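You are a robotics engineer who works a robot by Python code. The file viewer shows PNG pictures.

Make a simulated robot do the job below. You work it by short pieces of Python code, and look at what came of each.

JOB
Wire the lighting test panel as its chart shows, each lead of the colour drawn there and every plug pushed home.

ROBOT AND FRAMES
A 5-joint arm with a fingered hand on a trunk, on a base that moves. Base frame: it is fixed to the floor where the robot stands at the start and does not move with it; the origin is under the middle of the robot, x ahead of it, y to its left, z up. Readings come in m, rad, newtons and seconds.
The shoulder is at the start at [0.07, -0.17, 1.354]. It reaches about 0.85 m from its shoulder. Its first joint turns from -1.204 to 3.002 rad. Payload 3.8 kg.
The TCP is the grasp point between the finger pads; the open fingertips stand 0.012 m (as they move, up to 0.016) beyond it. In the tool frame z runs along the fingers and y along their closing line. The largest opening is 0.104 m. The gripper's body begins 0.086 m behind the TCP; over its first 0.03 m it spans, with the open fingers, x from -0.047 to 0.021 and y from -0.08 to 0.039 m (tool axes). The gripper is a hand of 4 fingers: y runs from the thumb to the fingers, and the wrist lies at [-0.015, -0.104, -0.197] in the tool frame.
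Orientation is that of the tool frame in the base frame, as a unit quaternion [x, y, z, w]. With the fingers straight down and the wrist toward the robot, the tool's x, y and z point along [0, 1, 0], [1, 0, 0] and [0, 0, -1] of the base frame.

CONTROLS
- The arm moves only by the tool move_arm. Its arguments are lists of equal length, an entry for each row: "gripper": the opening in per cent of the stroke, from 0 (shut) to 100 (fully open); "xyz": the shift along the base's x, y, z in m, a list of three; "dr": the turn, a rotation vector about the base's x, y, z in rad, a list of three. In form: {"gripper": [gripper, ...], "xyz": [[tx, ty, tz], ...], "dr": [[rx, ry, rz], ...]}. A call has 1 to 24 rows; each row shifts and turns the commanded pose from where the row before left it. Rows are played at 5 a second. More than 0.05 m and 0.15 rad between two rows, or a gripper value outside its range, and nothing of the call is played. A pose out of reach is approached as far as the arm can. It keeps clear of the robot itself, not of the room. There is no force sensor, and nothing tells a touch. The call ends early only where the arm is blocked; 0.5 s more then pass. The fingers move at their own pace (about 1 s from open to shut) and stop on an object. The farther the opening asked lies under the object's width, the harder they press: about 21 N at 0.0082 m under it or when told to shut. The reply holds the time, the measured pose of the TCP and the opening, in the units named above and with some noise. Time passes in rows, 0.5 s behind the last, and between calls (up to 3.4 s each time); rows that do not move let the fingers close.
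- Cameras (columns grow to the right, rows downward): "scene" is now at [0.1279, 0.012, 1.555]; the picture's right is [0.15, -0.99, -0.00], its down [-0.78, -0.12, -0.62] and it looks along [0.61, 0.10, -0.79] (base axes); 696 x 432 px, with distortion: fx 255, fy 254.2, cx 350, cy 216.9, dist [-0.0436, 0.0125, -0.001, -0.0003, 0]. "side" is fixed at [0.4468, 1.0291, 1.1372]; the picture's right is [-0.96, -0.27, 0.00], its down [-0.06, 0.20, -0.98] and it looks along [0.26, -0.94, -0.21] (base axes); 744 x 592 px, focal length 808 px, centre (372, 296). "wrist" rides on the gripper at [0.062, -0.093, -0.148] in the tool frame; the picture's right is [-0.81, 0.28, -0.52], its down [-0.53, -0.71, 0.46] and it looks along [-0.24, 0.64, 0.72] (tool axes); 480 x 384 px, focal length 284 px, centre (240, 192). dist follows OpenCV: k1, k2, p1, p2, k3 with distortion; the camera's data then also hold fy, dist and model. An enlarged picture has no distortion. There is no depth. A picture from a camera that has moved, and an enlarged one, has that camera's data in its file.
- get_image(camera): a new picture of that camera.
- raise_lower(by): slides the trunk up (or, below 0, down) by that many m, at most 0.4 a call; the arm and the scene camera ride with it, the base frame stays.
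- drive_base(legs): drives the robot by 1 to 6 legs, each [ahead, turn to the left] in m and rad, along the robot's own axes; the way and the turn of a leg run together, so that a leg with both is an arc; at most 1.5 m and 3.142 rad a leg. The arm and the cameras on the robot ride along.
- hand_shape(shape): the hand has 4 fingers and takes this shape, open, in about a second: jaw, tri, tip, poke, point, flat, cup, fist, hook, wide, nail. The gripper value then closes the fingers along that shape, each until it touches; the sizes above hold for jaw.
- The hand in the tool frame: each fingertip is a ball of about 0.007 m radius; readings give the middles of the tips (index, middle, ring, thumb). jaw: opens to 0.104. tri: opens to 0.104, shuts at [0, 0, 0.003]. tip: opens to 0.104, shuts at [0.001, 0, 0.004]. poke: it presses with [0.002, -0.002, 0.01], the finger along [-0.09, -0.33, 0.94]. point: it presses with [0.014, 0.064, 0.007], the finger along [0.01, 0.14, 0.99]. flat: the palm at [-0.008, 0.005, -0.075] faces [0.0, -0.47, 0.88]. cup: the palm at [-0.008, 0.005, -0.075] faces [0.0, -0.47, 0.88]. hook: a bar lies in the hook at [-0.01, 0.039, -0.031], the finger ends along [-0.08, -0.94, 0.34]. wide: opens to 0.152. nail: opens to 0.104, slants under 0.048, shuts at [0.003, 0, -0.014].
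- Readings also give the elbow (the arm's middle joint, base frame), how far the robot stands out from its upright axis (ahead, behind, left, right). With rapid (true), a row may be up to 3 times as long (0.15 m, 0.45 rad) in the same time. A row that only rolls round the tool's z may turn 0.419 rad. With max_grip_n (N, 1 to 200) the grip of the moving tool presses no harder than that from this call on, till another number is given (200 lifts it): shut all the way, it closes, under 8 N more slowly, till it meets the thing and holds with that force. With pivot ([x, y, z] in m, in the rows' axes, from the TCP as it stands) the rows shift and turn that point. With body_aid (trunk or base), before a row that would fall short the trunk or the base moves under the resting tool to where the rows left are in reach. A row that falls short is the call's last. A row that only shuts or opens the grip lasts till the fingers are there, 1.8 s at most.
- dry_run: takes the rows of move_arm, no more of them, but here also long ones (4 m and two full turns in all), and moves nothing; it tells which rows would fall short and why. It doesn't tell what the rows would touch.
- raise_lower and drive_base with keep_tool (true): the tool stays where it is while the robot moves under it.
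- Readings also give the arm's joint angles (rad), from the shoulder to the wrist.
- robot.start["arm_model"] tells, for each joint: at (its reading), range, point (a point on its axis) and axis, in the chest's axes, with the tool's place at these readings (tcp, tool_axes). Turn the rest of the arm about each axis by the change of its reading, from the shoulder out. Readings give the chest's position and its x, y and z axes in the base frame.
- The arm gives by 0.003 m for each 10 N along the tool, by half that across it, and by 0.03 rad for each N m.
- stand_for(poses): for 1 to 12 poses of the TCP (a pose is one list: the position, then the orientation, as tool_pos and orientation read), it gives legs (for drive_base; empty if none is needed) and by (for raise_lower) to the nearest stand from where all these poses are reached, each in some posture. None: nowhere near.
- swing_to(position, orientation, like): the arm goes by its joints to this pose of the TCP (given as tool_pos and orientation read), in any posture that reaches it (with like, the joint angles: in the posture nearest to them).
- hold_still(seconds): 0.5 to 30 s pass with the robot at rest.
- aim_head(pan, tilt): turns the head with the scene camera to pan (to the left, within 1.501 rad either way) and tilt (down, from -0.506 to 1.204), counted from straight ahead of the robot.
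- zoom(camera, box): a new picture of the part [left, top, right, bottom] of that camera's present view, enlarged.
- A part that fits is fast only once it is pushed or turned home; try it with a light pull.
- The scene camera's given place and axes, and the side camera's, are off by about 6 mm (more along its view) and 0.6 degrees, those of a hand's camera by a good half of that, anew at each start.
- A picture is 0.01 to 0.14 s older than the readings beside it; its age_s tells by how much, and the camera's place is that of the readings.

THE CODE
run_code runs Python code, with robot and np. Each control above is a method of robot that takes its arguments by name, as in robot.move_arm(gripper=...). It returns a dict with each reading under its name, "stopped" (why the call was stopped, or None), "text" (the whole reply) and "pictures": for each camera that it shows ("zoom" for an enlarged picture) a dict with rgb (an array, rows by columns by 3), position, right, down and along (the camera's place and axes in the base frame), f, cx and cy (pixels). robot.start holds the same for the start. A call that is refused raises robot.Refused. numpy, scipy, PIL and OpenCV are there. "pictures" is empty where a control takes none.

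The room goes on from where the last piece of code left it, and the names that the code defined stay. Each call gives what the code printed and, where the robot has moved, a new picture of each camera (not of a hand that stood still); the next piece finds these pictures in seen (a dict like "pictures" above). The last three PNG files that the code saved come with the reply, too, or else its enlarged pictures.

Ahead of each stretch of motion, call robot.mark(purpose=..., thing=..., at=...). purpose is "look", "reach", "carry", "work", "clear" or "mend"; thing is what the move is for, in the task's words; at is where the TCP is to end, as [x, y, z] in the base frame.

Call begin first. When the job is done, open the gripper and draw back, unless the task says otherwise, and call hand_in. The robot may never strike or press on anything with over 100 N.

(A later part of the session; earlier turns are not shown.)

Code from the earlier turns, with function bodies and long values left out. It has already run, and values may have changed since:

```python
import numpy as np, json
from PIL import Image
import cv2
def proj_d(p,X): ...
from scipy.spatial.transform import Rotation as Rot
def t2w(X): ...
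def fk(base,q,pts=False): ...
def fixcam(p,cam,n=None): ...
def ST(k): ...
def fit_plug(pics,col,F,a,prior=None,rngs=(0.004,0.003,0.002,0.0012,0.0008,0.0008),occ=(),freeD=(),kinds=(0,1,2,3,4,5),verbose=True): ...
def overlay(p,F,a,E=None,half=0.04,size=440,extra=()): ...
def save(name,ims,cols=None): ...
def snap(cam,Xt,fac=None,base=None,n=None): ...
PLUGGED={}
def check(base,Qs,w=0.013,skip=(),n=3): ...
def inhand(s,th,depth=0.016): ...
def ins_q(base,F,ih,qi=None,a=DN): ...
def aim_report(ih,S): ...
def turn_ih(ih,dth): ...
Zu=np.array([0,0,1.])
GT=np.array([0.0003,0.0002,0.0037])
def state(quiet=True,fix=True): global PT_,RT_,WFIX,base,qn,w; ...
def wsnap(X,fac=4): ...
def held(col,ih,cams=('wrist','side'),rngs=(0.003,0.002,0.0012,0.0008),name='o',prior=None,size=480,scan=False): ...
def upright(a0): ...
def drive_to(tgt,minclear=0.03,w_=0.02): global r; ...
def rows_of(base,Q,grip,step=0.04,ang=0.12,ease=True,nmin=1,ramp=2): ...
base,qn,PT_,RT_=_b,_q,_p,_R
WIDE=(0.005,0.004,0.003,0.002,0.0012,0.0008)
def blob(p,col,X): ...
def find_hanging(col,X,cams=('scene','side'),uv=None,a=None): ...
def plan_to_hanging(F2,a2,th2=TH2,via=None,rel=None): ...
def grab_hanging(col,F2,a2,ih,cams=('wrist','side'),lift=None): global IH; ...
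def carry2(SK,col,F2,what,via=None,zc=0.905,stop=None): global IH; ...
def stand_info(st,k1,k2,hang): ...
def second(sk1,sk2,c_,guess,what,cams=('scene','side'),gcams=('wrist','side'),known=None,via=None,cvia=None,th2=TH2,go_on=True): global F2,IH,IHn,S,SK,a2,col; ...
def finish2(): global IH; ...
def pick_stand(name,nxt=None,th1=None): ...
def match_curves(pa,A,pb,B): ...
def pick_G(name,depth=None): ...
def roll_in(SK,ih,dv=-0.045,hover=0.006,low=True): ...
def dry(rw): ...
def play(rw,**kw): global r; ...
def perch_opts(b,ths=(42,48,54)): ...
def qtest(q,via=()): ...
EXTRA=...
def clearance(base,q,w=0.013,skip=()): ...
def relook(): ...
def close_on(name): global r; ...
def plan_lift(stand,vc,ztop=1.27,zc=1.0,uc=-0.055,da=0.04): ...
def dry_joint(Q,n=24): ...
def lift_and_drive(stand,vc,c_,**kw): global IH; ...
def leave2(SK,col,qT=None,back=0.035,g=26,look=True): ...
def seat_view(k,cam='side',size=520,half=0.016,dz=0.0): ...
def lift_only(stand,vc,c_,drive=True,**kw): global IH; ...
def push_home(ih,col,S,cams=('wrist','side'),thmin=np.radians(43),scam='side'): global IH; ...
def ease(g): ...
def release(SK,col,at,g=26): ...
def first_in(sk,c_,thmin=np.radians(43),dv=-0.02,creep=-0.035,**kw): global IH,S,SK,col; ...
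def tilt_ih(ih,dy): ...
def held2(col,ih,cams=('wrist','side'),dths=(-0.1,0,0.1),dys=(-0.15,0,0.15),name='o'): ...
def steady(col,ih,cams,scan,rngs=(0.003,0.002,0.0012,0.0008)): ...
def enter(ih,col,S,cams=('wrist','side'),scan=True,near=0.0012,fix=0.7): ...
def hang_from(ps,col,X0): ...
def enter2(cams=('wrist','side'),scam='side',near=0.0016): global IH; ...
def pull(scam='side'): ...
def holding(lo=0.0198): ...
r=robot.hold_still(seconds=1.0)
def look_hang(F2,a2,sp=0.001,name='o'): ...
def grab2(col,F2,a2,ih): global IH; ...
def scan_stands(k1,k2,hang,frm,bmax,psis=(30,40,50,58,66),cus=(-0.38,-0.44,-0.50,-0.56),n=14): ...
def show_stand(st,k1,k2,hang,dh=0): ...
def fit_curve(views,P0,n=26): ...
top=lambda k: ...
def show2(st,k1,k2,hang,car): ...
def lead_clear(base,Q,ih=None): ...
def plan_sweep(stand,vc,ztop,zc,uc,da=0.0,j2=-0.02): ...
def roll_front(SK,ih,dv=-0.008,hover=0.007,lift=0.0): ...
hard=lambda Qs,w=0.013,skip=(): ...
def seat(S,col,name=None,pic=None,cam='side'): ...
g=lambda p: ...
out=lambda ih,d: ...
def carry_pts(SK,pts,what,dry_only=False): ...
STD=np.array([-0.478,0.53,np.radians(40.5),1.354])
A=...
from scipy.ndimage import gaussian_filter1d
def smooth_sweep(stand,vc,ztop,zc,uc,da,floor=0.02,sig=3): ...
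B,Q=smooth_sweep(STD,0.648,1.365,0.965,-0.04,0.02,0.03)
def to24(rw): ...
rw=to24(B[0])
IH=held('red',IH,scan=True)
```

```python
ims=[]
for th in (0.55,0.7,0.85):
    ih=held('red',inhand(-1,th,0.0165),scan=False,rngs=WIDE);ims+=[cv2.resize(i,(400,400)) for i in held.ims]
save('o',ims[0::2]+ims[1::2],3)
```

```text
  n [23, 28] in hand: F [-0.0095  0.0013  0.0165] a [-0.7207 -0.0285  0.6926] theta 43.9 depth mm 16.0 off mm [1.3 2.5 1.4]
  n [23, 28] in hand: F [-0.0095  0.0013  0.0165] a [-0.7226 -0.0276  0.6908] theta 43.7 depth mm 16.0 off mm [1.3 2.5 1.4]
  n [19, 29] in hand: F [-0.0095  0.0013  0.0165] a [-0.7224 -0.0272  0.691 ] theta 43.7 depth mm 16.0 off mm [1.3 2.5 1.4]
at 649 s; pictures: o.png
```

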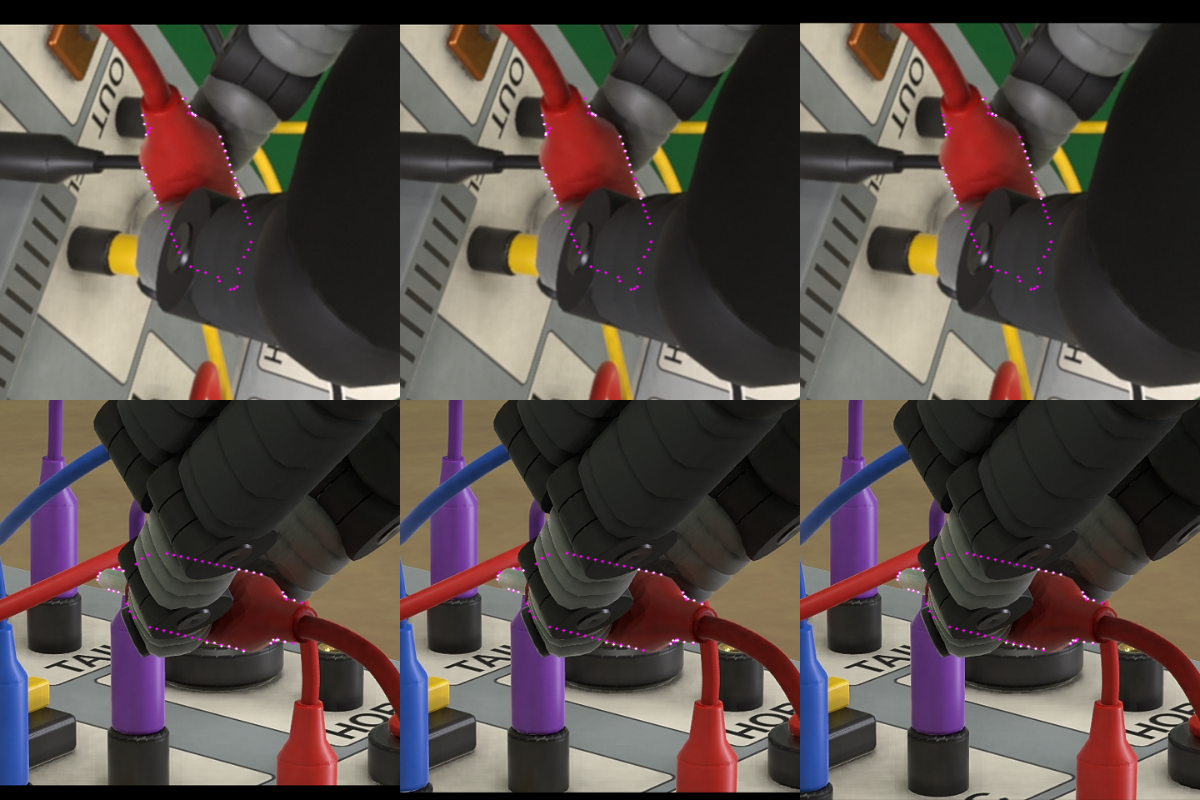

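```python
IH=ih;SK='12+';col='red';S=ST(SK);state()
i2=turn_ih(IH,-0.05)
for dv,lift in ((-0.008,0),(-0.008,-0.008),(-0.016,-0.008)):
    rw,Qs,c=roll_front(SK,i2,dv=dv,lift=lift);print(dv,lift,dry(rw),hard(Qs,skip=(SK,)))
rw,Qs,c=roll_front(SK,i2,dv=-0.008,lift=-0.004)
for q in Qs:
    p,R=fk(base,q);print((p+R@GT).round(3),'a',(R@i2[1]).round(2),'y',R[:,1].round(2),[(round(d*1e3),k,n) for d,k,n in clearance(base,q,skip=(SK,))[:3]])
```

```text
roll in 18 [(-0.0092, 'rarch', 'mid', 15), (0.0072, 'barch', 'palm', 18), (0.0204, 'OUTK', 'palm', 18), (0.027, 'battery', 'index', 18)]
-0.008 0 None 0.0204
  roll in 18 [(-0.0089, 'rarch', 'palm', 17), (0.0072, 'barch', 'palm', 18), (0.0204, 'OUTK', 'palm', 18), (0.027, 'battery', 'index', 18)]
-0.008 -0.008 None 0.0204
  roll in 18 [(-0.0098, 'rarch', 'index', 15), (0.0072, 'barch', 'palm', 18), (0.0204, 'OUTK', 'palm', 18), (0.027, 'battery', 'index', 18)]
-0.016 -0.008 None 0.0204
  roll in 18 [(-0.0101, 'rarch', 'mid', 15), (0.0072, 'barch', 'palm', 18), (0.0204, 'OUTK', 'palm', 18), (0.027, 'battery', 'index', 18)]
[-0.041  0.65   0.965] a [ 0.99 -0.17 -0.02] y [ 0.14  0.99 -0.04] [(63, 'rarch', 'thumb'), (95, '12-', 'index'), (115, 'barch', 'thumb')]
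[-0.041  0.649  0.964] a [ 0.98 -0.2  -0.04] y [ 0.17  0.98 -0.01] [(63, 'rarch', 'thumb'), (94, '12-', 'index'), (114, 'barch', 'thumb')]
[-0.04   0.648  0.962] a [ 0.96 -0.27 -0.1 ] y [0.25 0.97 0.05] [(62, 'rarch', 'thumb'), (92, '12-', 'index'), (114, 'barch', 'thumb')]
[-0.039  0.647  0.96 ] a [ 0.92 -0.34 -0.18] y [0.34 0.93 0.12] [(62, 'rarch', 'thumb'), (90, '12-', 'index'), (114, 'barch', 'thumb')]
[-0.038  0.646  0.958] a [ 0.88 -0.4  -0.26] y [0.43 0.89 0.18] [(61, 'rarch', 'thumb'), (88, '12-', 'index'), (113, 'barch', 'thumb')]
[-0.036  0.645  0.955] a [ 0.82 -0.45 -0.35] y [0.51 0.83 0.23] [(58, 'rarch', 'index'), (85, '12-', 'index'), (112, 'barch', 'ring')]
[-0.034  0.643  0.952] a [ 0.76 -0.48 -0.43] y [0.6  0.75 0.27] [(54, 'rarch', 'index'), (82, '12-', 'index'), (104, 'barch', 'ring')]
[-0.032  0.642  0.948] a [ 0.69 -0.5  -0.52] y [0.68 0.67 0.3 ] [(50, 'rarch', 'index'), (80, '12-', 'index'), (96, 'barch', 'ring')]
[-0.03   0.64   0.945] a [ 0.61 -0.5  -0.61] y [0.75 0.59 0.31] [(43, 'rarch', 'ring'), (77, '12-', 'index'), (86, 'barch', 'ring')]
[-0.028  0.638  0.942] a [ 0.53 -0.49 -0.69] y [0.81 0.49 0.31] [(33, 'rarch', 'ring'), (74, '12-', 'index'), (76, 'barch', 'ring')]
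[-0.025  0.636  0.938] a [ 0.44 -0.46 -0.77] y [0.87 0.4  0.3 ] [(24, 'rarch', 'ring'), (65, 'barch', 'ring'), (72, '12-', 'index')]
[-0.023  0.634  0.935] a [ 0.35 -0.42 -0.84] y [0.92 0.3  0.27] [(14, 'rarch', 'ring'), (53, 'barch', 'ring'), (70, '12-', 'index')]
[-0.02   0.632  0.932] a [ 0.26 -0.37 -0.89] y [0.95 0.2  0.23] [(5, 'rarch', 'ring'), (41, 'barch', 'palm'), (68, '12-', 'index')]
[-0.016  0.631  0.929] a [ 0.18 -0.3  -0.94] y [0.98 0.11 0.18] [(-2, 'rarch', 'ring'), (29, 'barch', 'palm'), (65, '12-', 'index')]
[-0.012  0.63   0.925] a [ 0.1  -0.22 -0.97] y [0.99 0.02 0.12] [(-6, 'rarch', 'mid'), (18, 'barch', 'palm'), (63, '12-', 'index')]
[-0.006  0.629  0.92 ] a [ 0.02 -0.12 -0.99] y [ 1.   -0.06  0.06] [(-10, 'rarch', 'mid'), (11, 'barch', 'palm'), (56, 'OUTK', 'ring')]
[0.009 0.632 0.908] a [-0.01 -0.02 -1.  ] y [ 0.99 -0.12  0.02] [(-4, 'rarch', 'ring'), (10, 'barch', 'mid'), (38, 'OUTK', 'palm')]
[0.027 0.636 0.896] a [-0. -0. -1.] y [ 0.99 -0.14  0.03] [(-9, 'rarch', 'palm'), (8, 'barch', 'mid'), (25, 'OUTK', 'palm')]
[0.036 0.637 0.89 ] a [ 0. -0. -1.] y [ 0.99 -0.15  0.03] [(-7, 'rarch', 'palm'), (7, 'barch', 'palm'), (20, 'OUTK', 'palm')]
at 649 s; pictures: scene, wrist, side
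```

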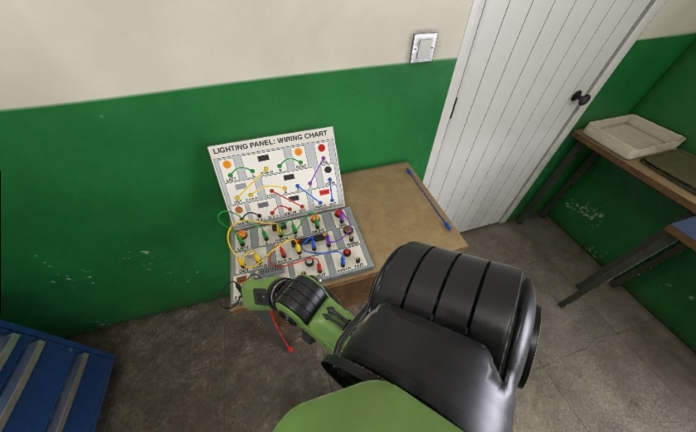

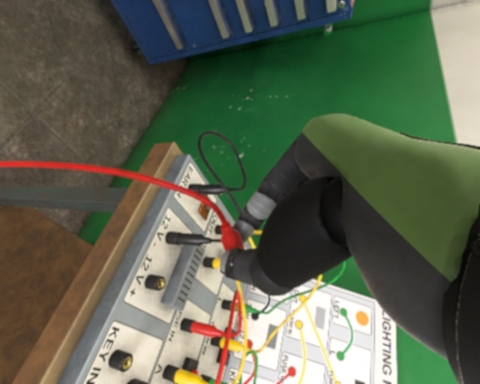

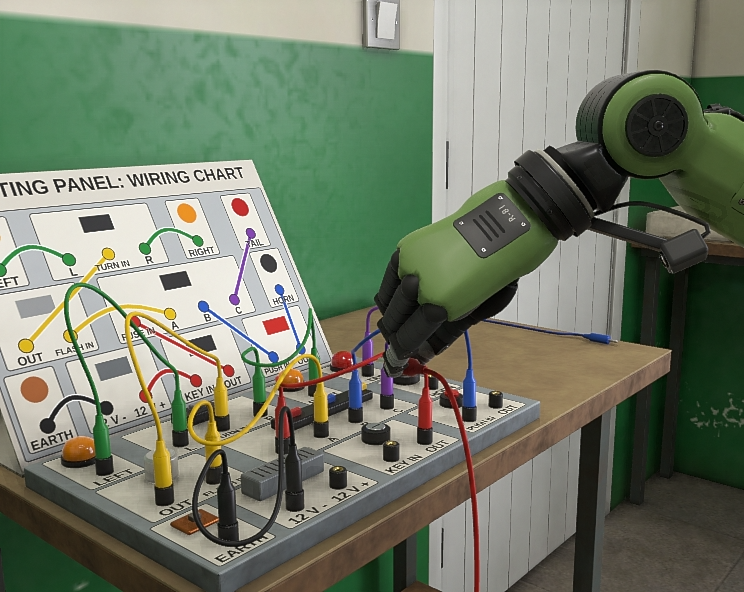

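```python
robot.mark(purpose='carry',thing='red plug to 12 V +',at=t2w(S+[0,0,0.035]).round(3).tolist())
play(rw);state(False);holding()
IH=steady(col,i2,('wrist','side'),True);T=aim_report(IH,S);print(r['width'],r['fingertips'][0],r['fingertips'][3])
```

```text
wrist fix mm [-0.8  0.6 -0.1] [] rms None
t 653.2 base [-0.4782  0.5291  0.7086  1.3542] q [-0.361  0.401  1.901 -0.518  1.504] pinch [0.0365 0.6367 0.8908] w 0.007 tips [0.0008, 0.0109, 0.0035] [0.0002, -0.0114, 0.0035]
  n [17, 48] in hand: F [-0.0101  0.0006  0.0175] a [-0.7256 -0.0403  0.6869] theta 43.4 depth mm 17.3 off mm [1.9 1.6 2.1]
  n [21, 46] in hand: F [-0.0084 -0.0009  0.0179] a [-0.7286 -0.0394  0.6838] theta 43.2 depth mm 16.4 off mm [3.  0.  3.2]
  n [20, 49] in hand: F [-0.0084 -0.0009  0.018 ] a [-0.7283 -0.0387  0.6842] theta 43.2 depth mm 16.4 off mm [ 3.  -0.   3.2]
tip - socket mm [-1.41  2.96  7.51] tilt deg [-0.4  2.3]
0.007 [0.0008, 0.0109, 0.0035] [0.0002, -0.0114, 0.0035]
at 655 s; pictures: scene, wrist, side, o.png
```

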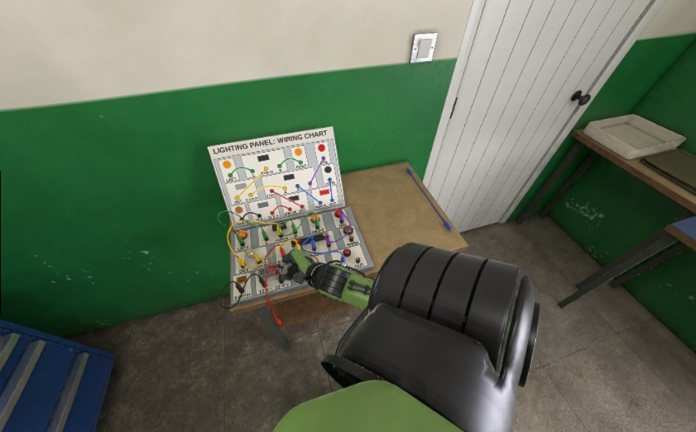

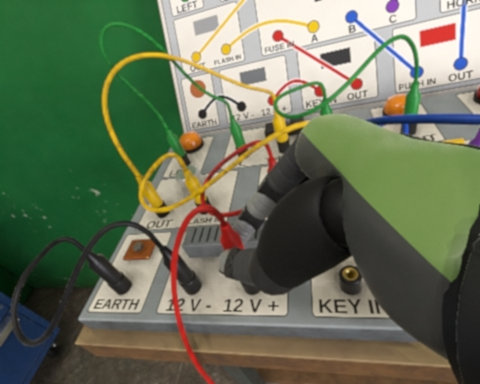

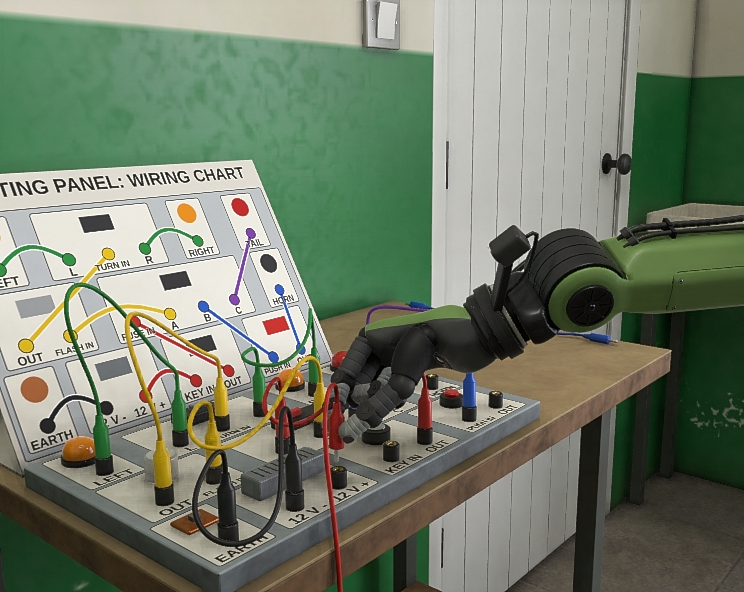

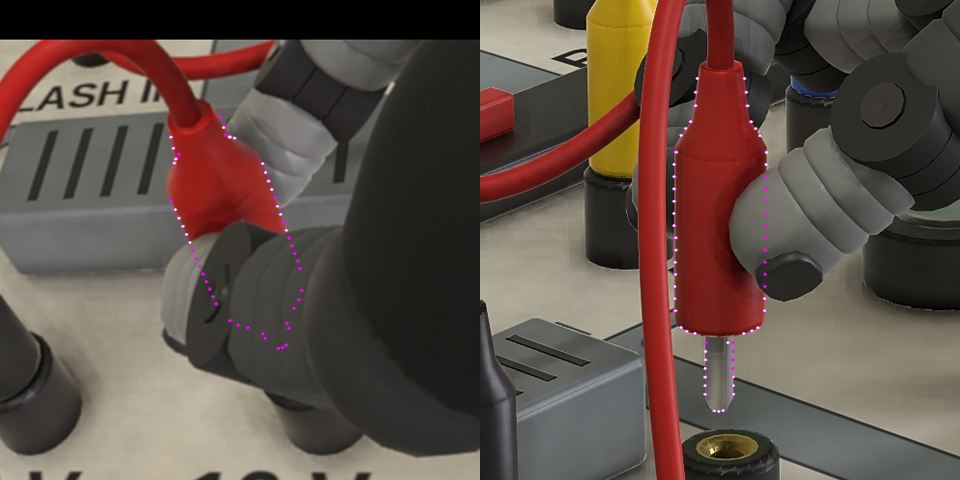

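```python
robot.mark(purpose='work',thing='red plug in 12 V +',at=t2w(S+[0,0,0.02]).round(3).tolist())
IH,ok=enter(IH,col,S,scan=False);print(ok)
```

```text
n [21, 50] in hand: F [-0.0084 -0.0009  0.018 ] a [-0.7278 -0.0392  0.6846] theta 43.2 depth mm 16.4 off mm [ 3.  -0.   3.2]
  n [22, 48] in hand: F [-0.0084 -0.0009  0.018 ] a [-0.7274 -0.0402  0.685 ] theta 43.3 depth mm 16.4 off mm [ 3.  -0.   3.2]
tip - socket mm [-1.45  3.01  7.52] tilt deg [-0.4  2.4]
  clear [(-0.008, 'rarch', 'palm', 0), (0.0058, 'barch', 'palm', 0)]
  t 655.7 off plan mm [ 0.29  0.08 -0.02] mrad [ 2.5 -3.   2.1] tips [0.0008, 0.0109, 0.0035] [0.0013, -0.0112, 0.0032]
  n [19, 47] in hand: F [-0.0107  0.0003  0.0174] a [-0.7313 -0.0387  0.6809] theta 43.0 depth mm 18.2 off mm [1.5 1.1 1.7]
  n [17, 47] in hand: F [-0.0108  0.0003  0.0174] a [-0.7324 -0.0394  0.6797] theta 42.9 depth mm 18.2 off mm [1.5 1.2 1.7]
tip - socket mm [ 1.34 -2.13  1.17] tilt deg [0.  0.4]
  clear [(-0.0135, 'rarch', 'palm', 3), (0.0082, 'barch', 'palm', 0)]
  t 657.0 off plan mm [-0.67 -0.07  1.03] mrad [ 1.3  0.2 -0. ] tips [0.0008, 0.0109, 0.0035] [0.0013, -0.0112, 0.0032]
  n [18, 50] in hand: F [-0.0109  0.0015  0.017 ] a [-0.7536 -0.0057  0.6573] theta 41.1 depth mm 18.0 off mm [1.6 1.7 1.8]
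tip - socket mm [ 0.8  -1.04 -3.3 ] tilt deg [ 1.7 -1.5]
entered
True
at 657 s; pictures: scene, wrist, side, o.png
```

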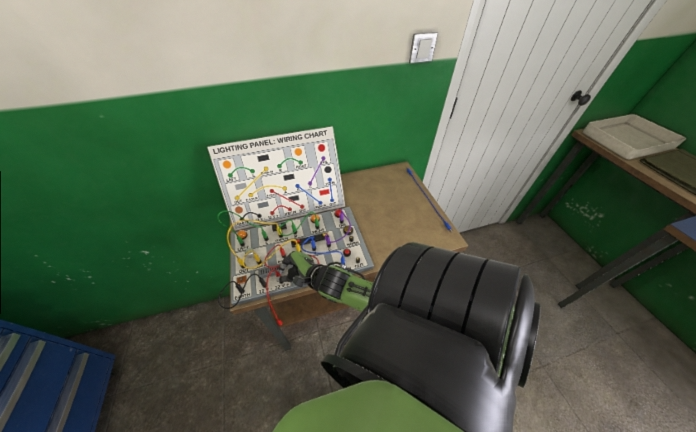

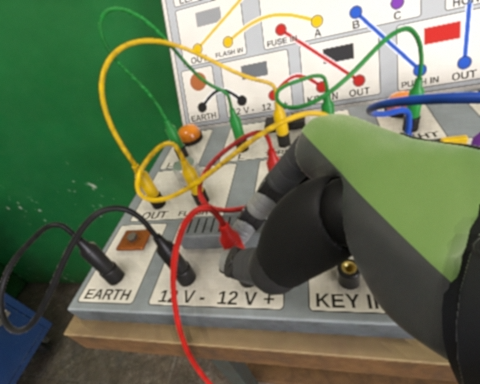

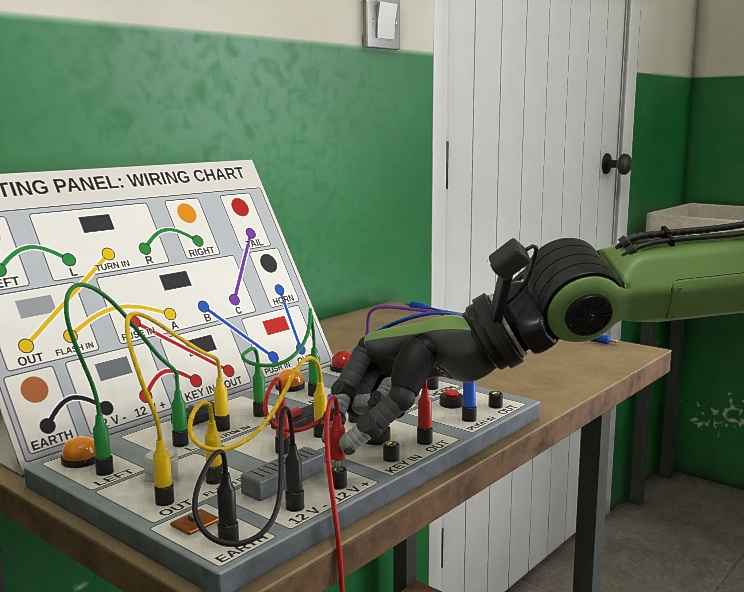

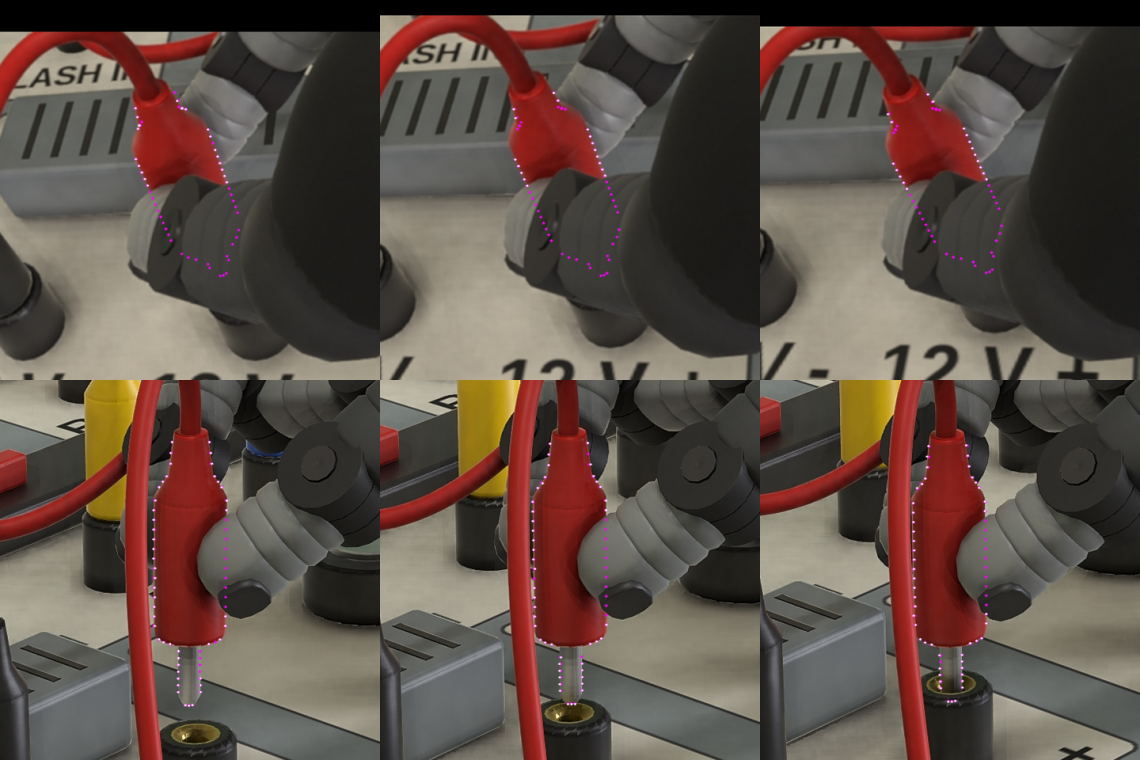

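```python
ok=push_home(IH,col,S,thmin=np.radians(43));print(ok)
```

```text
clear [(-0.0156, 'rarch', 'palm', 0), (0.0076, 'OUTK', 'palm', 3)]
  t 658.1 off plan mm [1.13 2.49 3.45] mrad [ 7.9 -7.5  2.5] tips [0.0016, 0.0104, 0.0045] [0.0012, -0.0097, 0.0019]
  n [18, 24] in hand: F [-0.0094  0.0036  0.0169] a [-0.7826  0.0257  0.622 ] theta 38.5 depth mm 17.0 off mm [2.6 2.8 3.1]
tip - socket mm [  2.69   0.21 -10.59] tilt deg [ 1.5 -4.3]
  clear [(-0.0122, 'rarch', 'palm', 0), (0.0064, 'OUTK', 'palm', 3)]
  t 659.2 off plan mm [0.08 0.33 1.94] mrad [ 2.2 -3.2  1.2] tips [0.0016, 0.0104, 0.0045] [0.0019, -0.01, 0.0023]
  spring mm [-1.7 -2.4 -7.5]
  seat gap mm -0.8 tilt [-1.5 -0.9] n 18 rim 2
  clear [(-0.014, 'rarch', 'palm', 1), (0.0092, 'barch', 'palm', 2)]
  t 660.2 off plan mm [-0.1  -1.97 -9.61] mrad [-13.6  10.8  -2.8] tips [0.0016, 0.0092, 0.0044] [-0.001, -0.0106, 0.0035]
  spring mm [-1.6 -0.1  2.4]
  seat gap mm -1.37 tilt [-7.2  0.1] n 16 rim 3
True
at 660 s; pictures: scene, wrist, side, o1.png
```

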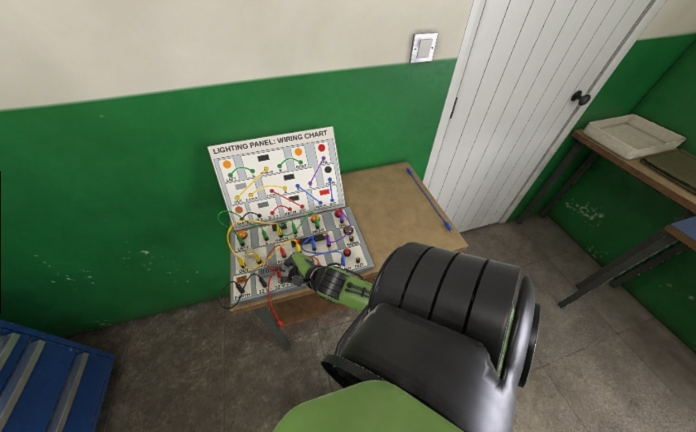

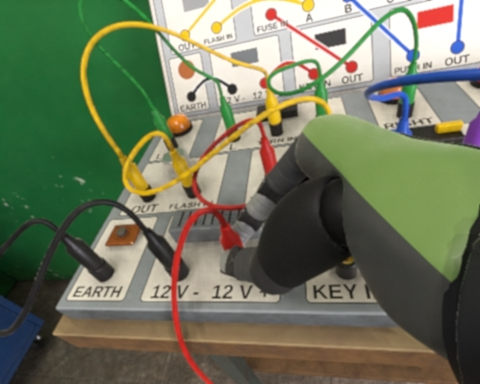

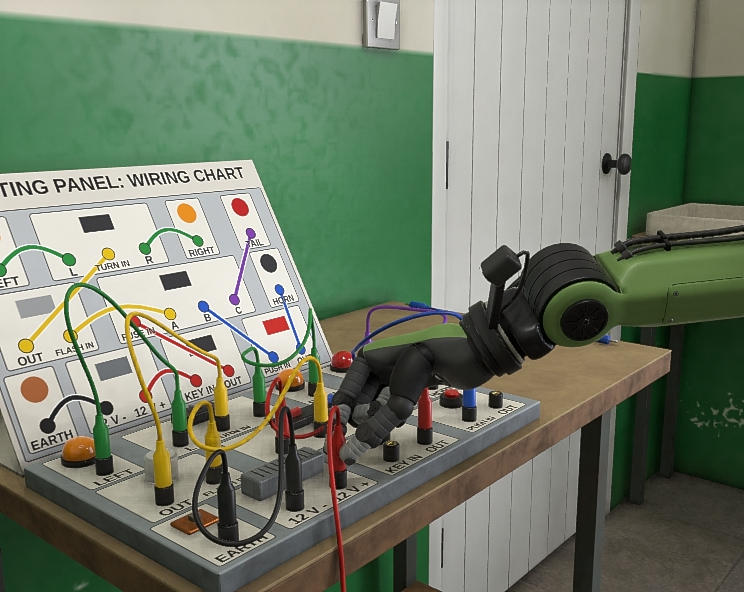

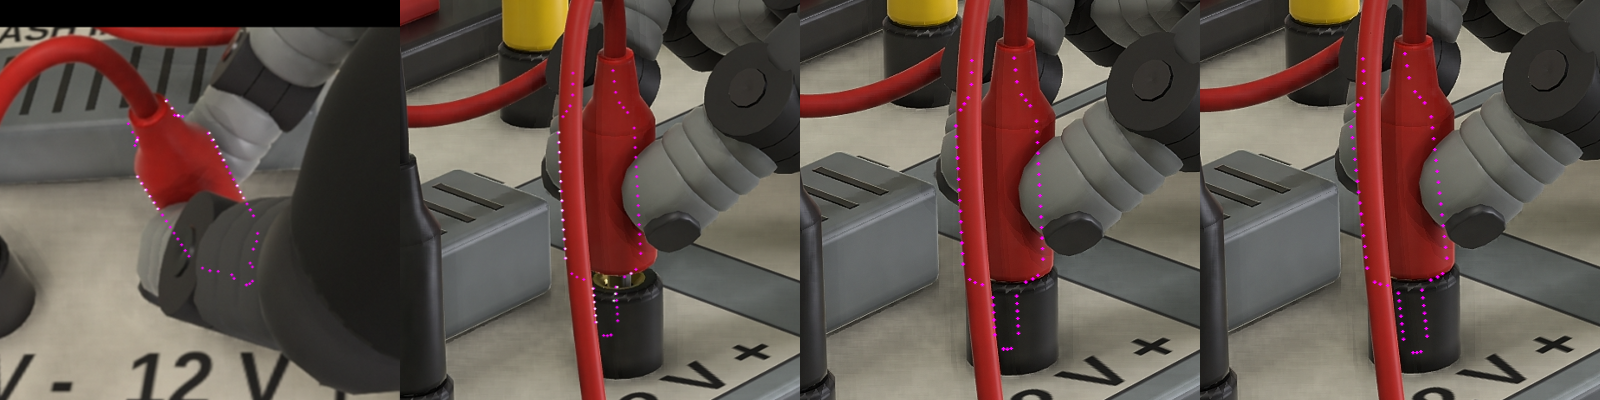

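```python
ims=[seat_view('12+','side'),seat_view('OUTK','side'),seat_view('FUSE','side')]
save('o',ims,3)
p1=snap('scene',np.array([-0.02,0.64,0.64]),fac=5);Image.fromarray(p1['rgb']).save('o1.png')
```

```text
at 660 s; pictures: o.png, o1.png
```

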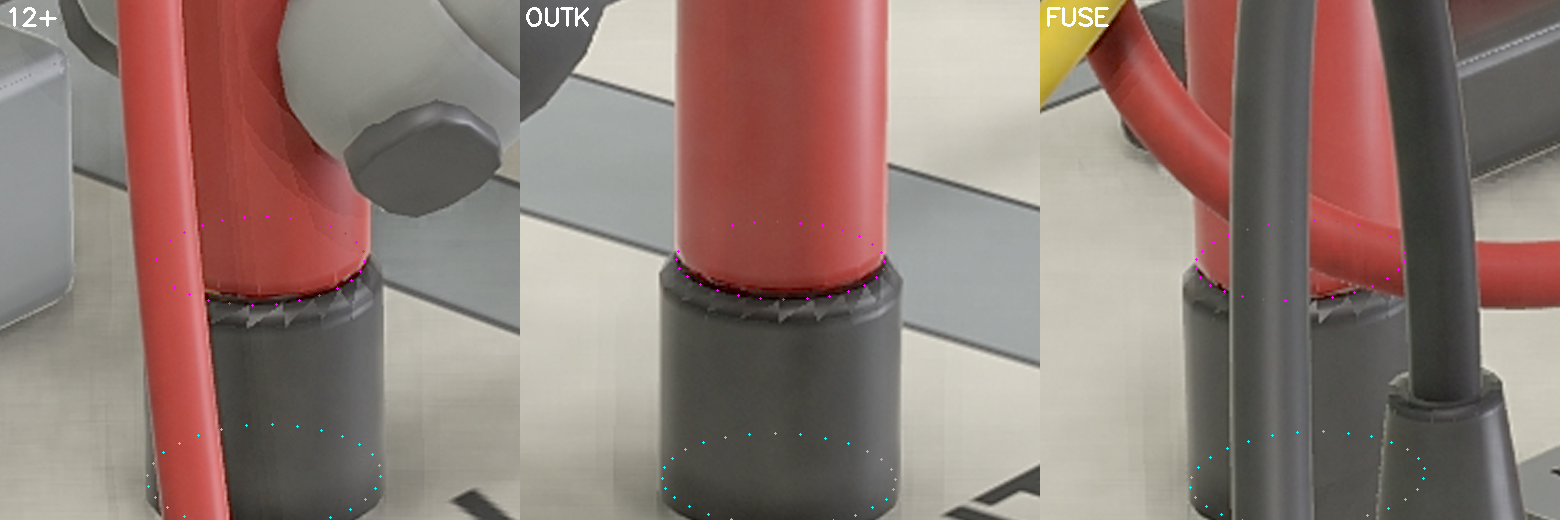

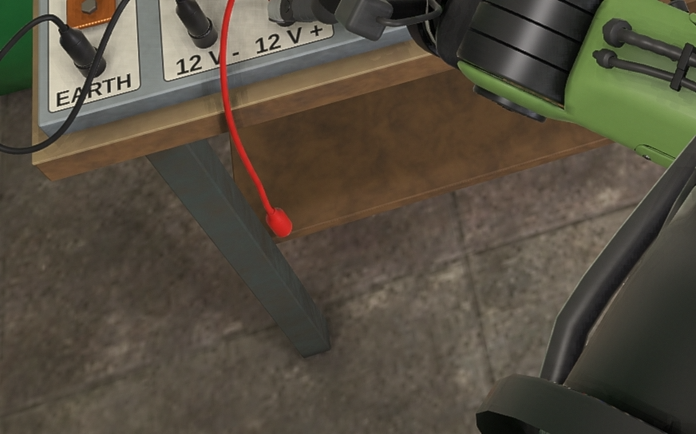

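```python
uv=blob(p1,'red',np.array([-0.02,0.66,0.63]));print(uv)
C=np.array(p1['position']);d=np.array(p1['along'])+np.array(p1['right'])*(uv[0]-p1['cx'])/p1['f']+np.array(p1['down'])*(uv[1]-p1['cy'])/p1['f']
pw=fixcam(robot.get_image(camera='wrist')['pictures']['wrist'],'wrist');ps=fixcam(robot.get_image(camera='side')['pictures']['side'],'side')
imw=cv2.resize(pw['rgb'],None,fx=1.5,fy=1.5).copy();ims_=ps['rgb'].copy()
for z in (0.60,0.62,0.64,0.66,0.68):
    X=C+d*(z-C[2])/d[2];print(X.round(4),np.round(proj_d(pw,X)),np.round(proj_d(ps,X)),np.round(proj_d(ps,[X[0],X[1],0.76])),np.round(proj_d(pw,[X[0],X[1],0.76])))
ps2=snap('side',np.array([-0.015,0.665,0.80]),fac=3);Image.fromarray(ps2['rgb']).save('o.png')
```

```text
[279.2373 222.2767]
[0.0038 0.6973 0.6   ] [239. 398.] [325. 793.] [321. 619.] [196. 357.]
[-0.0038  0.694   0.62  ] [237. 402.] [334. 775.] [331. 620.] [197. 367.]
[-0.0115  0.6908  0.64  ] [234. 407.] [344. 756.] [342. 622.] [199. 377.]
[-0.0191  0.6876  0.66  ] [232. 412.] [353. 737.] [352. 624.] [200. 389.]
[-0.0267  0.6844  0.68  ] [229. 418.] [363. 717.] [362. 626.] [202. 400.]
at 660 s; pictures: o.png
```

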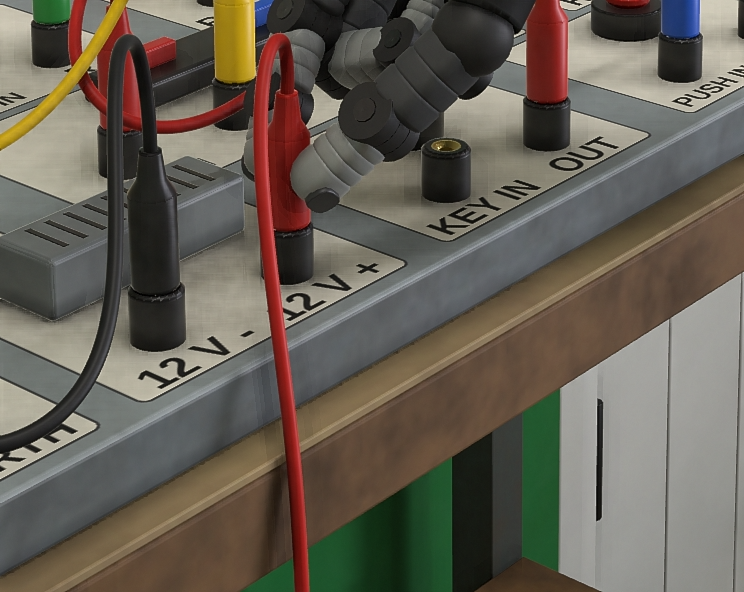

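```python
F2=np.array([-0.012,0.691,0.625]);a2=np.array([-0.05,0,-1.]);a2/=np.linalg.norm(a2)
PLUGGED['12+']='red';del EXTRA['rarch']
G0=PT_+RT_@GT;bh=np.array([RT_[0,2],RT_[1,2],0]);bh/=np.linalg.norm(bh)
via=[G0-bh*0.024+Zu*0.022,np.array([G0[0]-0.045,0.607,0.925]),np.array([-0.06,0.625,0.87]),np.array([-0.072,0.655,0.75])]
rw,Qs,ih2,c=plan_to_hanging(F2,a2,np.radians(42),via);print(dry(rw))
def wrist_px(q,X):
    p,R=fk(base,q);Cw=p+R@np.array([0.062,-0.093,-0.148]);D=R.T@(X-Cw);z=D@[-0.24,0.64,0.72];return np.array([240+284*(D@[-0.81,0.28,-0.52])/z,192+284*(D@[-0.53,-0.71,0.46])/z]).round(),round(z,2)
for i,q in enumerate(Qs):
    p,R=fk(base,q);print(i,(p+R@GT).round(3),q.round(2),wrist_px(q,F2),[(round(d*1e3),k,n) for d,k,n in clearance(base,q,0.027)[:2]])
```

```text
grasp q [ 0.04 -0.02  0.74  0.19 -1.06] y [ 0.09  1.   -0.  ] [(0.0593, 'table', 'palm'), (0.063, 'leg', 'index')]
19 [(-0.011, 'barch', 'palm', 1), (0.0224, '12+', 'index', 0), (0.0242, 'OUTK', 'ring', 0)]
None
0 [0.038 0.636 0.871] [-0.34  0.37  1.85 -0.54  1.47] (array([236., 410.]), np.float64(0.33)) [(5, '12+', 'thumb'), (6, 'battery', 'index')]
1 [0.038 0.622 0.881] [-0.38  0.43  1.9  -0.55  1.53] (array([227., 410.]), np.float64(0.34)) [(-2, 'barch', 'palm'), (9, '12+', 'thumb')]
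2 [0.024 0.608 0.907] [-0.46  0.53  2.   -0.54  1.59] (array([218., 402.]), np.float64(0.36)) [(-6, 'barch', 'palm'), (22, '12+', 'index')]
3 [0.004 0.606 0.922] [-0.53  0.58  2.07 -0.49  1.51] (array([212., 394.]), np.float64(0.38)) [(-11, 'barch', 'palm'), (34, '12+', 'index')]
4 [-0.024  0.611  0.92 ] [-0.58  0.54  2.1  -0.42  1.35] (array([210., 382.]), np.float64(0.39)) [(11, 'barch', 'palm'), (44, '12+', 'index')]
5 [-0.043  0.617  0.901] [-0.59  0.43  2.06 -0.35  1.15] (array([207., 371.]), np.float64(0.38)) [(35, 'barch', 'palm'), (51, '12+', 'index')]
6 [-0.056  0.623  0.878] [-0.59  0.32  2.   -0.29  0.95] (array([200., 361.]), np.float64(0.37)) [(57, 'panel', 'index'), (58, '12+', 'index')]
7 [-0.065  0.629  0.855] [-0.57  0.24  1.94 -0.23  0.76] (array([190., 351.]), np.float64(0.36)) [(52, 'panel', 'ring'), (52, 'table', 'index')]
8 [-0.071  0.634  0.831] [-0.55  0.17  1.86 -0.18  0.56] (array([180., 338.]), np.float64(0.34)) [(46, 'table', 'index'), (47, 'panel', 'ring')]
9 [-0.074  0.64   0.808] [-0.52  0.12  1.78 -0.13  0.36] (array([172., 324.]), np.float64(0.33)) [(41, 'table', 'ring'), (45, 'panel', 'ring')]
10 [-0.075  0.645  0.786] [-0.48  0.07  1.7  -0.09  0.18] (array([166., 310.]), np.float64(0.31)) [(36, 'table', 'ring'), (47, 'panel', 'ring')]
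11 [-0.074  0.651  0.766] [-0.44  0.04  1.62 -0.06  0.01] (array([165., 297.]), np.float64(0.3)) [(35, 'table', 'ring'), (49, 'panel', 'ring')]
12 [-0.071  0.656  0.747] [-0.4   0.02  1.54 -0.03 -0.16] (array([166., 285.]), np.float64(0.29)) [(36, 'table', 'ring'), (52, 'panel', 'ring')]
13 [-0.068  0.661  0.73 ] [-0.36  0.    1.45 -0.01 -0.32] (array([169., 275.]), np.float64(0.28)) [(36, 'table', 'ring'), (58, 'panel', 'ring')]
14 [-0.063  0.666  0.714] [-0.31 -0.01  1.37  0.01 -0.47] (array([174., 267.]), np.float64(0.26)) [(38, 'table', 'ring'), (64, 'panel', 'ring')]
15 [-0.057  0.672  0.699] [-0.26 -0.02  1.28  0.03 -0.63] (array([181., 261.]), np.float64(0.25)) [(44, 'table', 'ring'), (71, 'panel', 'palm')]
16 [-0.052  0.677  0.685] [-0.21 -0.03  1.19  0.04 -0.78] (array([188., 257.]), np.float64(0.24)) [(51, 'table', 'ring'), (77, 'panel', 'palm')]
17 [-0.046  0.681  0.673] [-0.16 -0.04  1.1   0.06 -0.92] (array([195., 255.]), np.float64(0.23)) [(59, 'table', 'palm'), (86, 'panel', 'palm')]
18 [-0.043  0.684  0.665] [-0.12 -0.04  1.04  0.07 -1.03] (array([200., 255.]), np.float64(0.22)) [(65, 'table', 'palm'), (94, 'panel', 'palm')]
19 [-0.041  0.686  0.661] [-0.11 -0.05  1.    0.07 -1.09] (array([203., 255.]), np.float64(0.22)) [(68, 'table', 'palm'), (93, 'leg', 'index')]
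at 660 s; pictures: scene, wrist, side
```

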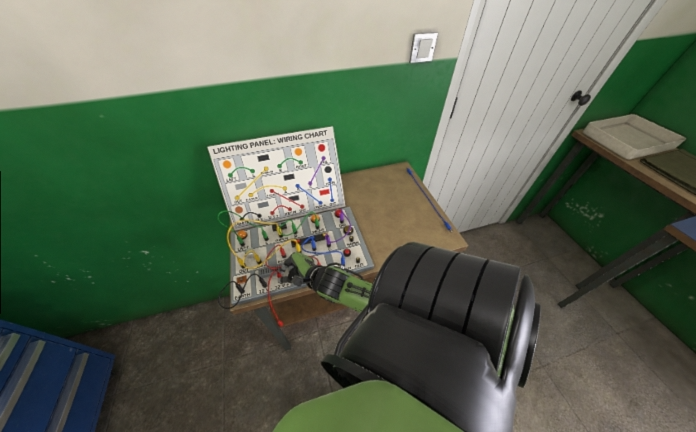

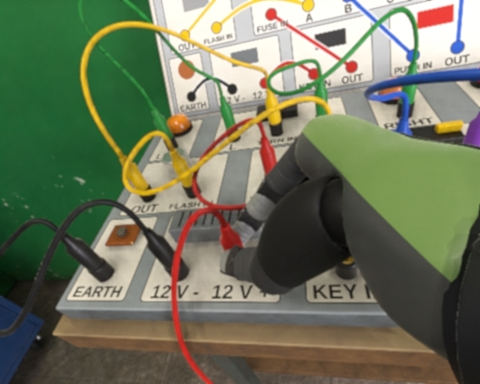

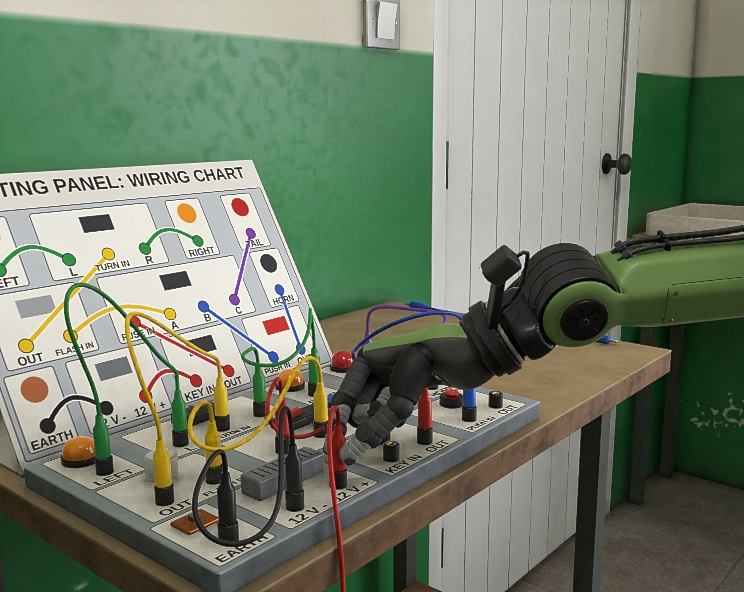

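```python
del PLUGGED['12+']
release('12+','red',np.array([-0.06,0.625,0.87]),g=26)
EXTRA['hang']=([(0.038,0.639,0.892),(0.036,0.645,0.915),(0.025,0.66,0.915),(0.005,0.675,0.87),(-0.007,0.683,0.82),(-0.011,0.69,0.70)],0.002)
p1=snap('scene',F2,fac=6);sv=seat_view('12+','side')
G0=PT_+RT_@GT
via=[G0-bh*0.024+Zu*0.018,np.array([G0[0]-0.04,0.607,0.91]),np.array([-0.06,0.625,0.865]),np.array([-0.072,0.655,0.75])]
rw,Qs,ih2,c=plan_to_hanging(F2,a2,np.radians(42),via);print(dry(rw))
for i,q in enumerate(Qs[:8]):
    p,R=fk(base,q);print(i,(p+R@GT).round(3),[(round(d*1e3),k,n) for d,k,n in clearance(base,q,0.027)[:4]])
assert hard(Qs[2:],0.027)>0.008
k=10;robot.mark(purpose='reach',thing='free plug of the red lead',at=t2w(F2+[0,0,0.016]).round(3).tolist())
play({a_:v[:k] for a_,v in rw.items()});state()
pA=wsnap(F2+Zu*0.015,5);pB=snap('scene',F2,fac=6)
save('o',[sv,cv2.resize(pA['rgb'],(650,520)),cv2.resize(pB['rgb'],(838,520))],3)
```

```text
grasp q [ 0.04 -0.02  0.74  0.19 -1.06] y [ 0.09  1.   -0.  ] [(0.0055, 'hang', 'ring'), (0.0593, 'table', 'palm')]
19 [(-0.0088, 'barch', 'palm', 0), (0.0179, 'OUTK', 'ring', 0), (0.0196, '12+', 'index', 0)]
None
0 [0.038 0.637 0.869] [(4, 'battery', 'index'), (5, '12+', 'thumb'), (9, 'OUTK', 'palm'), (15, 'barch', 'palm')]
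1 [0.038 0.623 0.877] [(0, 'barch', 'palm'), (5, 'OUTK', 'palm'), (9, '12+', 'thumb'), (13, 'battery', 'index')]
2 [0.022 0.608 0.899] [(-9, 'barch', 'palm'), (18, 'OUTK', 'ring'), (19, '12+', 'index'), (25, 'hang', 'index')]
3 [-0.002  0.607  0.91 ] [(1, 'barch', 'mid'), (27, '12+', 'index'), (31, 'hang', 'index'), (32, 'OUTK', 'ring')]
4 [-0.029  0.613  0.901] [(23, 'barch', 'palm'), (40, '12+', 'index'), (43, 'hang', 'index'), (45, 'OUTK', 'ring')]
5 [-0.048  0.619  0.884] [(48, 'barch', 'palm'), (50, '12+', 'index'), (53, 'hang', 'index'), (54, 'panel', 'index')]
6 [-0.061  0.625  0.863] [(52, 'panel', 'index'), (55, 'table', 'index'), (56, 'hang', 'index'), (60, 'KEY', 'ring')]
7 [-0.069  0.631  0.841] [(47, 'panel', 'ring'), (47, 'table', 'index'), (56, 'hang', 'index'), (65, 'KEY', 'ring')]
at 664 s; pictures: scene, wrist, side
```

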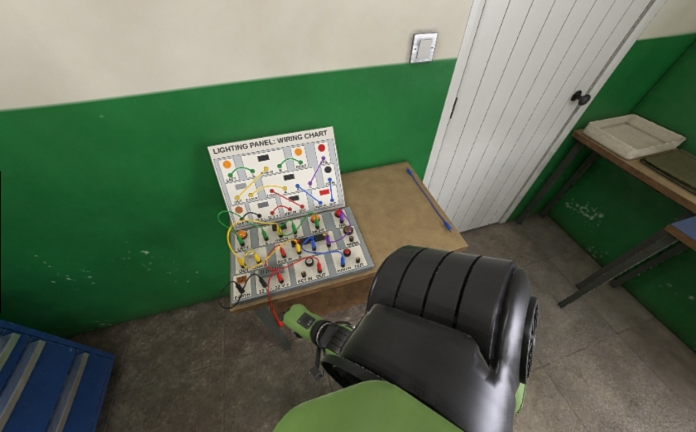

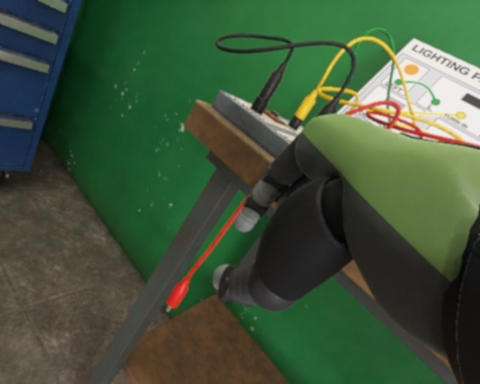

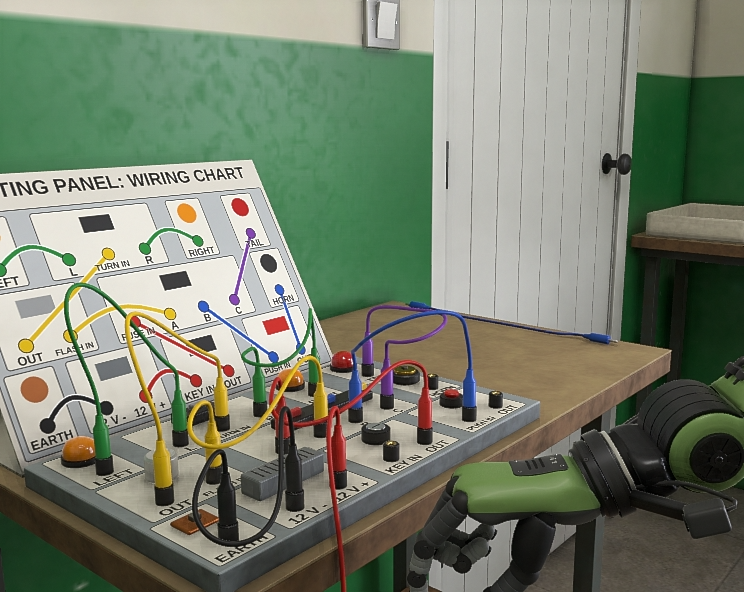

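```python
state();pA=wsnap(F2+Zu*0.015,5);pB=snap('scene',F2,fac=6)
F2,a2=hang_from([pA,pB],'red',F2+Zu*0.015)
save('o',hang_from.ims+[cv2.resize(seat_view('12+','side'),(360,360))],3)
```

```text
blob [-0.013   0.6898  0.6427] [0.0004 0.0004]
red hanging [-0.0198  0.6855  0.641 ] [ 0.0466 -0.0107 -0.9989] [50, 3]
at 664 s; pictures: o.png
```

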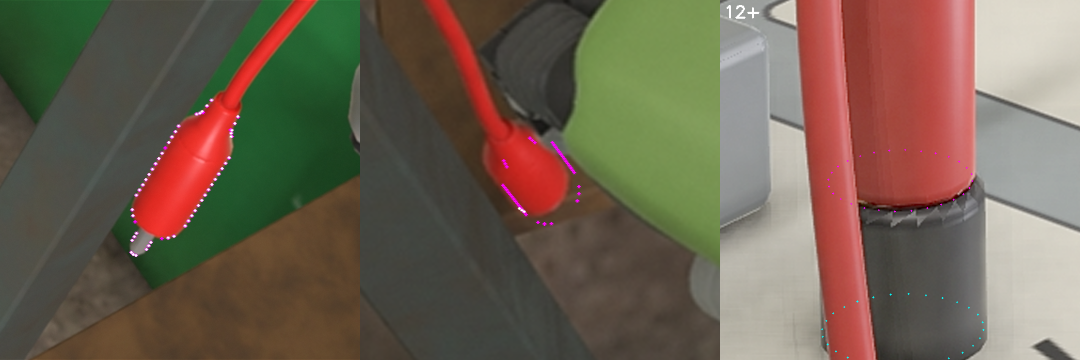

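```python
Xb=np.array([-0.013,0.6898,0.6427]);dw=Xb-np.array(pA['position']);dw/=np.linalg.norm(dw)
a0=np.array([0.02,0,-1.]);a0/=np.linalg.norm(a0)
F2,a2,E=fit_plug([pA],'red',Xb+a0*0.014,a0,rngs=WIDE,verbose=False,prior=lambda F,a:np.array([(F-a*0.014-Xb)@dw/0.00002,a[1]/0.1,a[0]/0.2]))
print(F2,a2,len(E[0]));save('o',[overlay(pA,F2,a2,E[0],size=400),overlay(pB,F2,a2,None,size=400)])
ih2=inhand(1,np.radians(42),0.0165);qg=ins_q(base,F2,ih2,a=a2);p_,R_=fk(base,qg);b2=R_[:,2]-a2*(R_[:,2]@a2);b2/=np.linalg.norm(b2)
qp=ins_q(base,F2-0.03*b2-0.018*a2-0.008*R_[:,1],ih2,qi=qg,a=a2);print(qp.round(3),Qs[-1].round(3))
```

```text
[-0.0107  0.6894  0.6306] [ 0.0153 -0.0149 -0.9998] 34
[-0.117 -0.047  0.994  0.131 -1.155] [-0.106 -0.045  1.002  0.072 -1.089]
at 664 s; pictures: o.png
```

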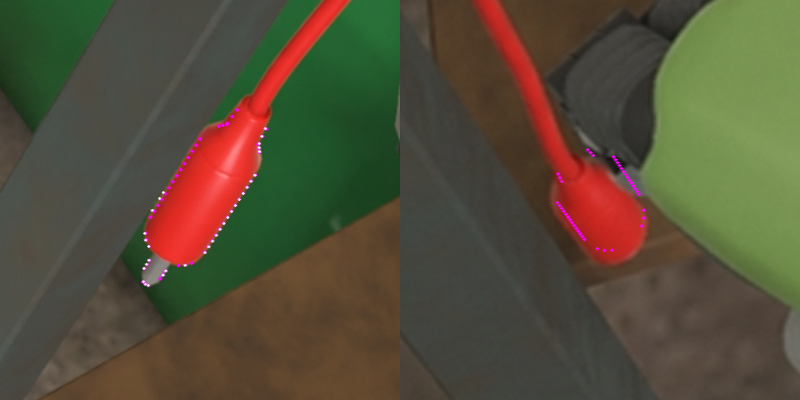

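```python
Qrest=Qs[10:].copy();f=np.linspace(0,1,len(Qrest))[:,None];Qrest=Qrest+(qn-Qrest[0])*(1-f)+(qp-Qrest[-1])*f
rw,Q2=rows_of(base,Qrest,(r['width']/0.104*100,33),step=0.04,ang=0.145);print(len(Q2),check(base,Q2,0.033),dry(rw))
play(rw);state()
pC=wsnap(F2-a2*0.01,4)
F2,a2,E=fit_plug([pA,pC],'red',F2,a2,rngs=WIDE,verbose=False);print(F2,a2,[len(e) for e in E])
save('o',[overlay(p,F2,a2,e,size=400) for p,e in zip([pA,pC],E)])
```

```text
12 [(0.0281, 'hang', 'index', 7), (0.0352, 'table', 'ring', 1), (0.0485, 'panel', 'ring', 0)] None
[-0.012   0.6891  0.6322] [ 0.0151 -0.0422 -0.999 ] [32, 22]
at 667 s; pictures: scene, wrist, side, o.png
```

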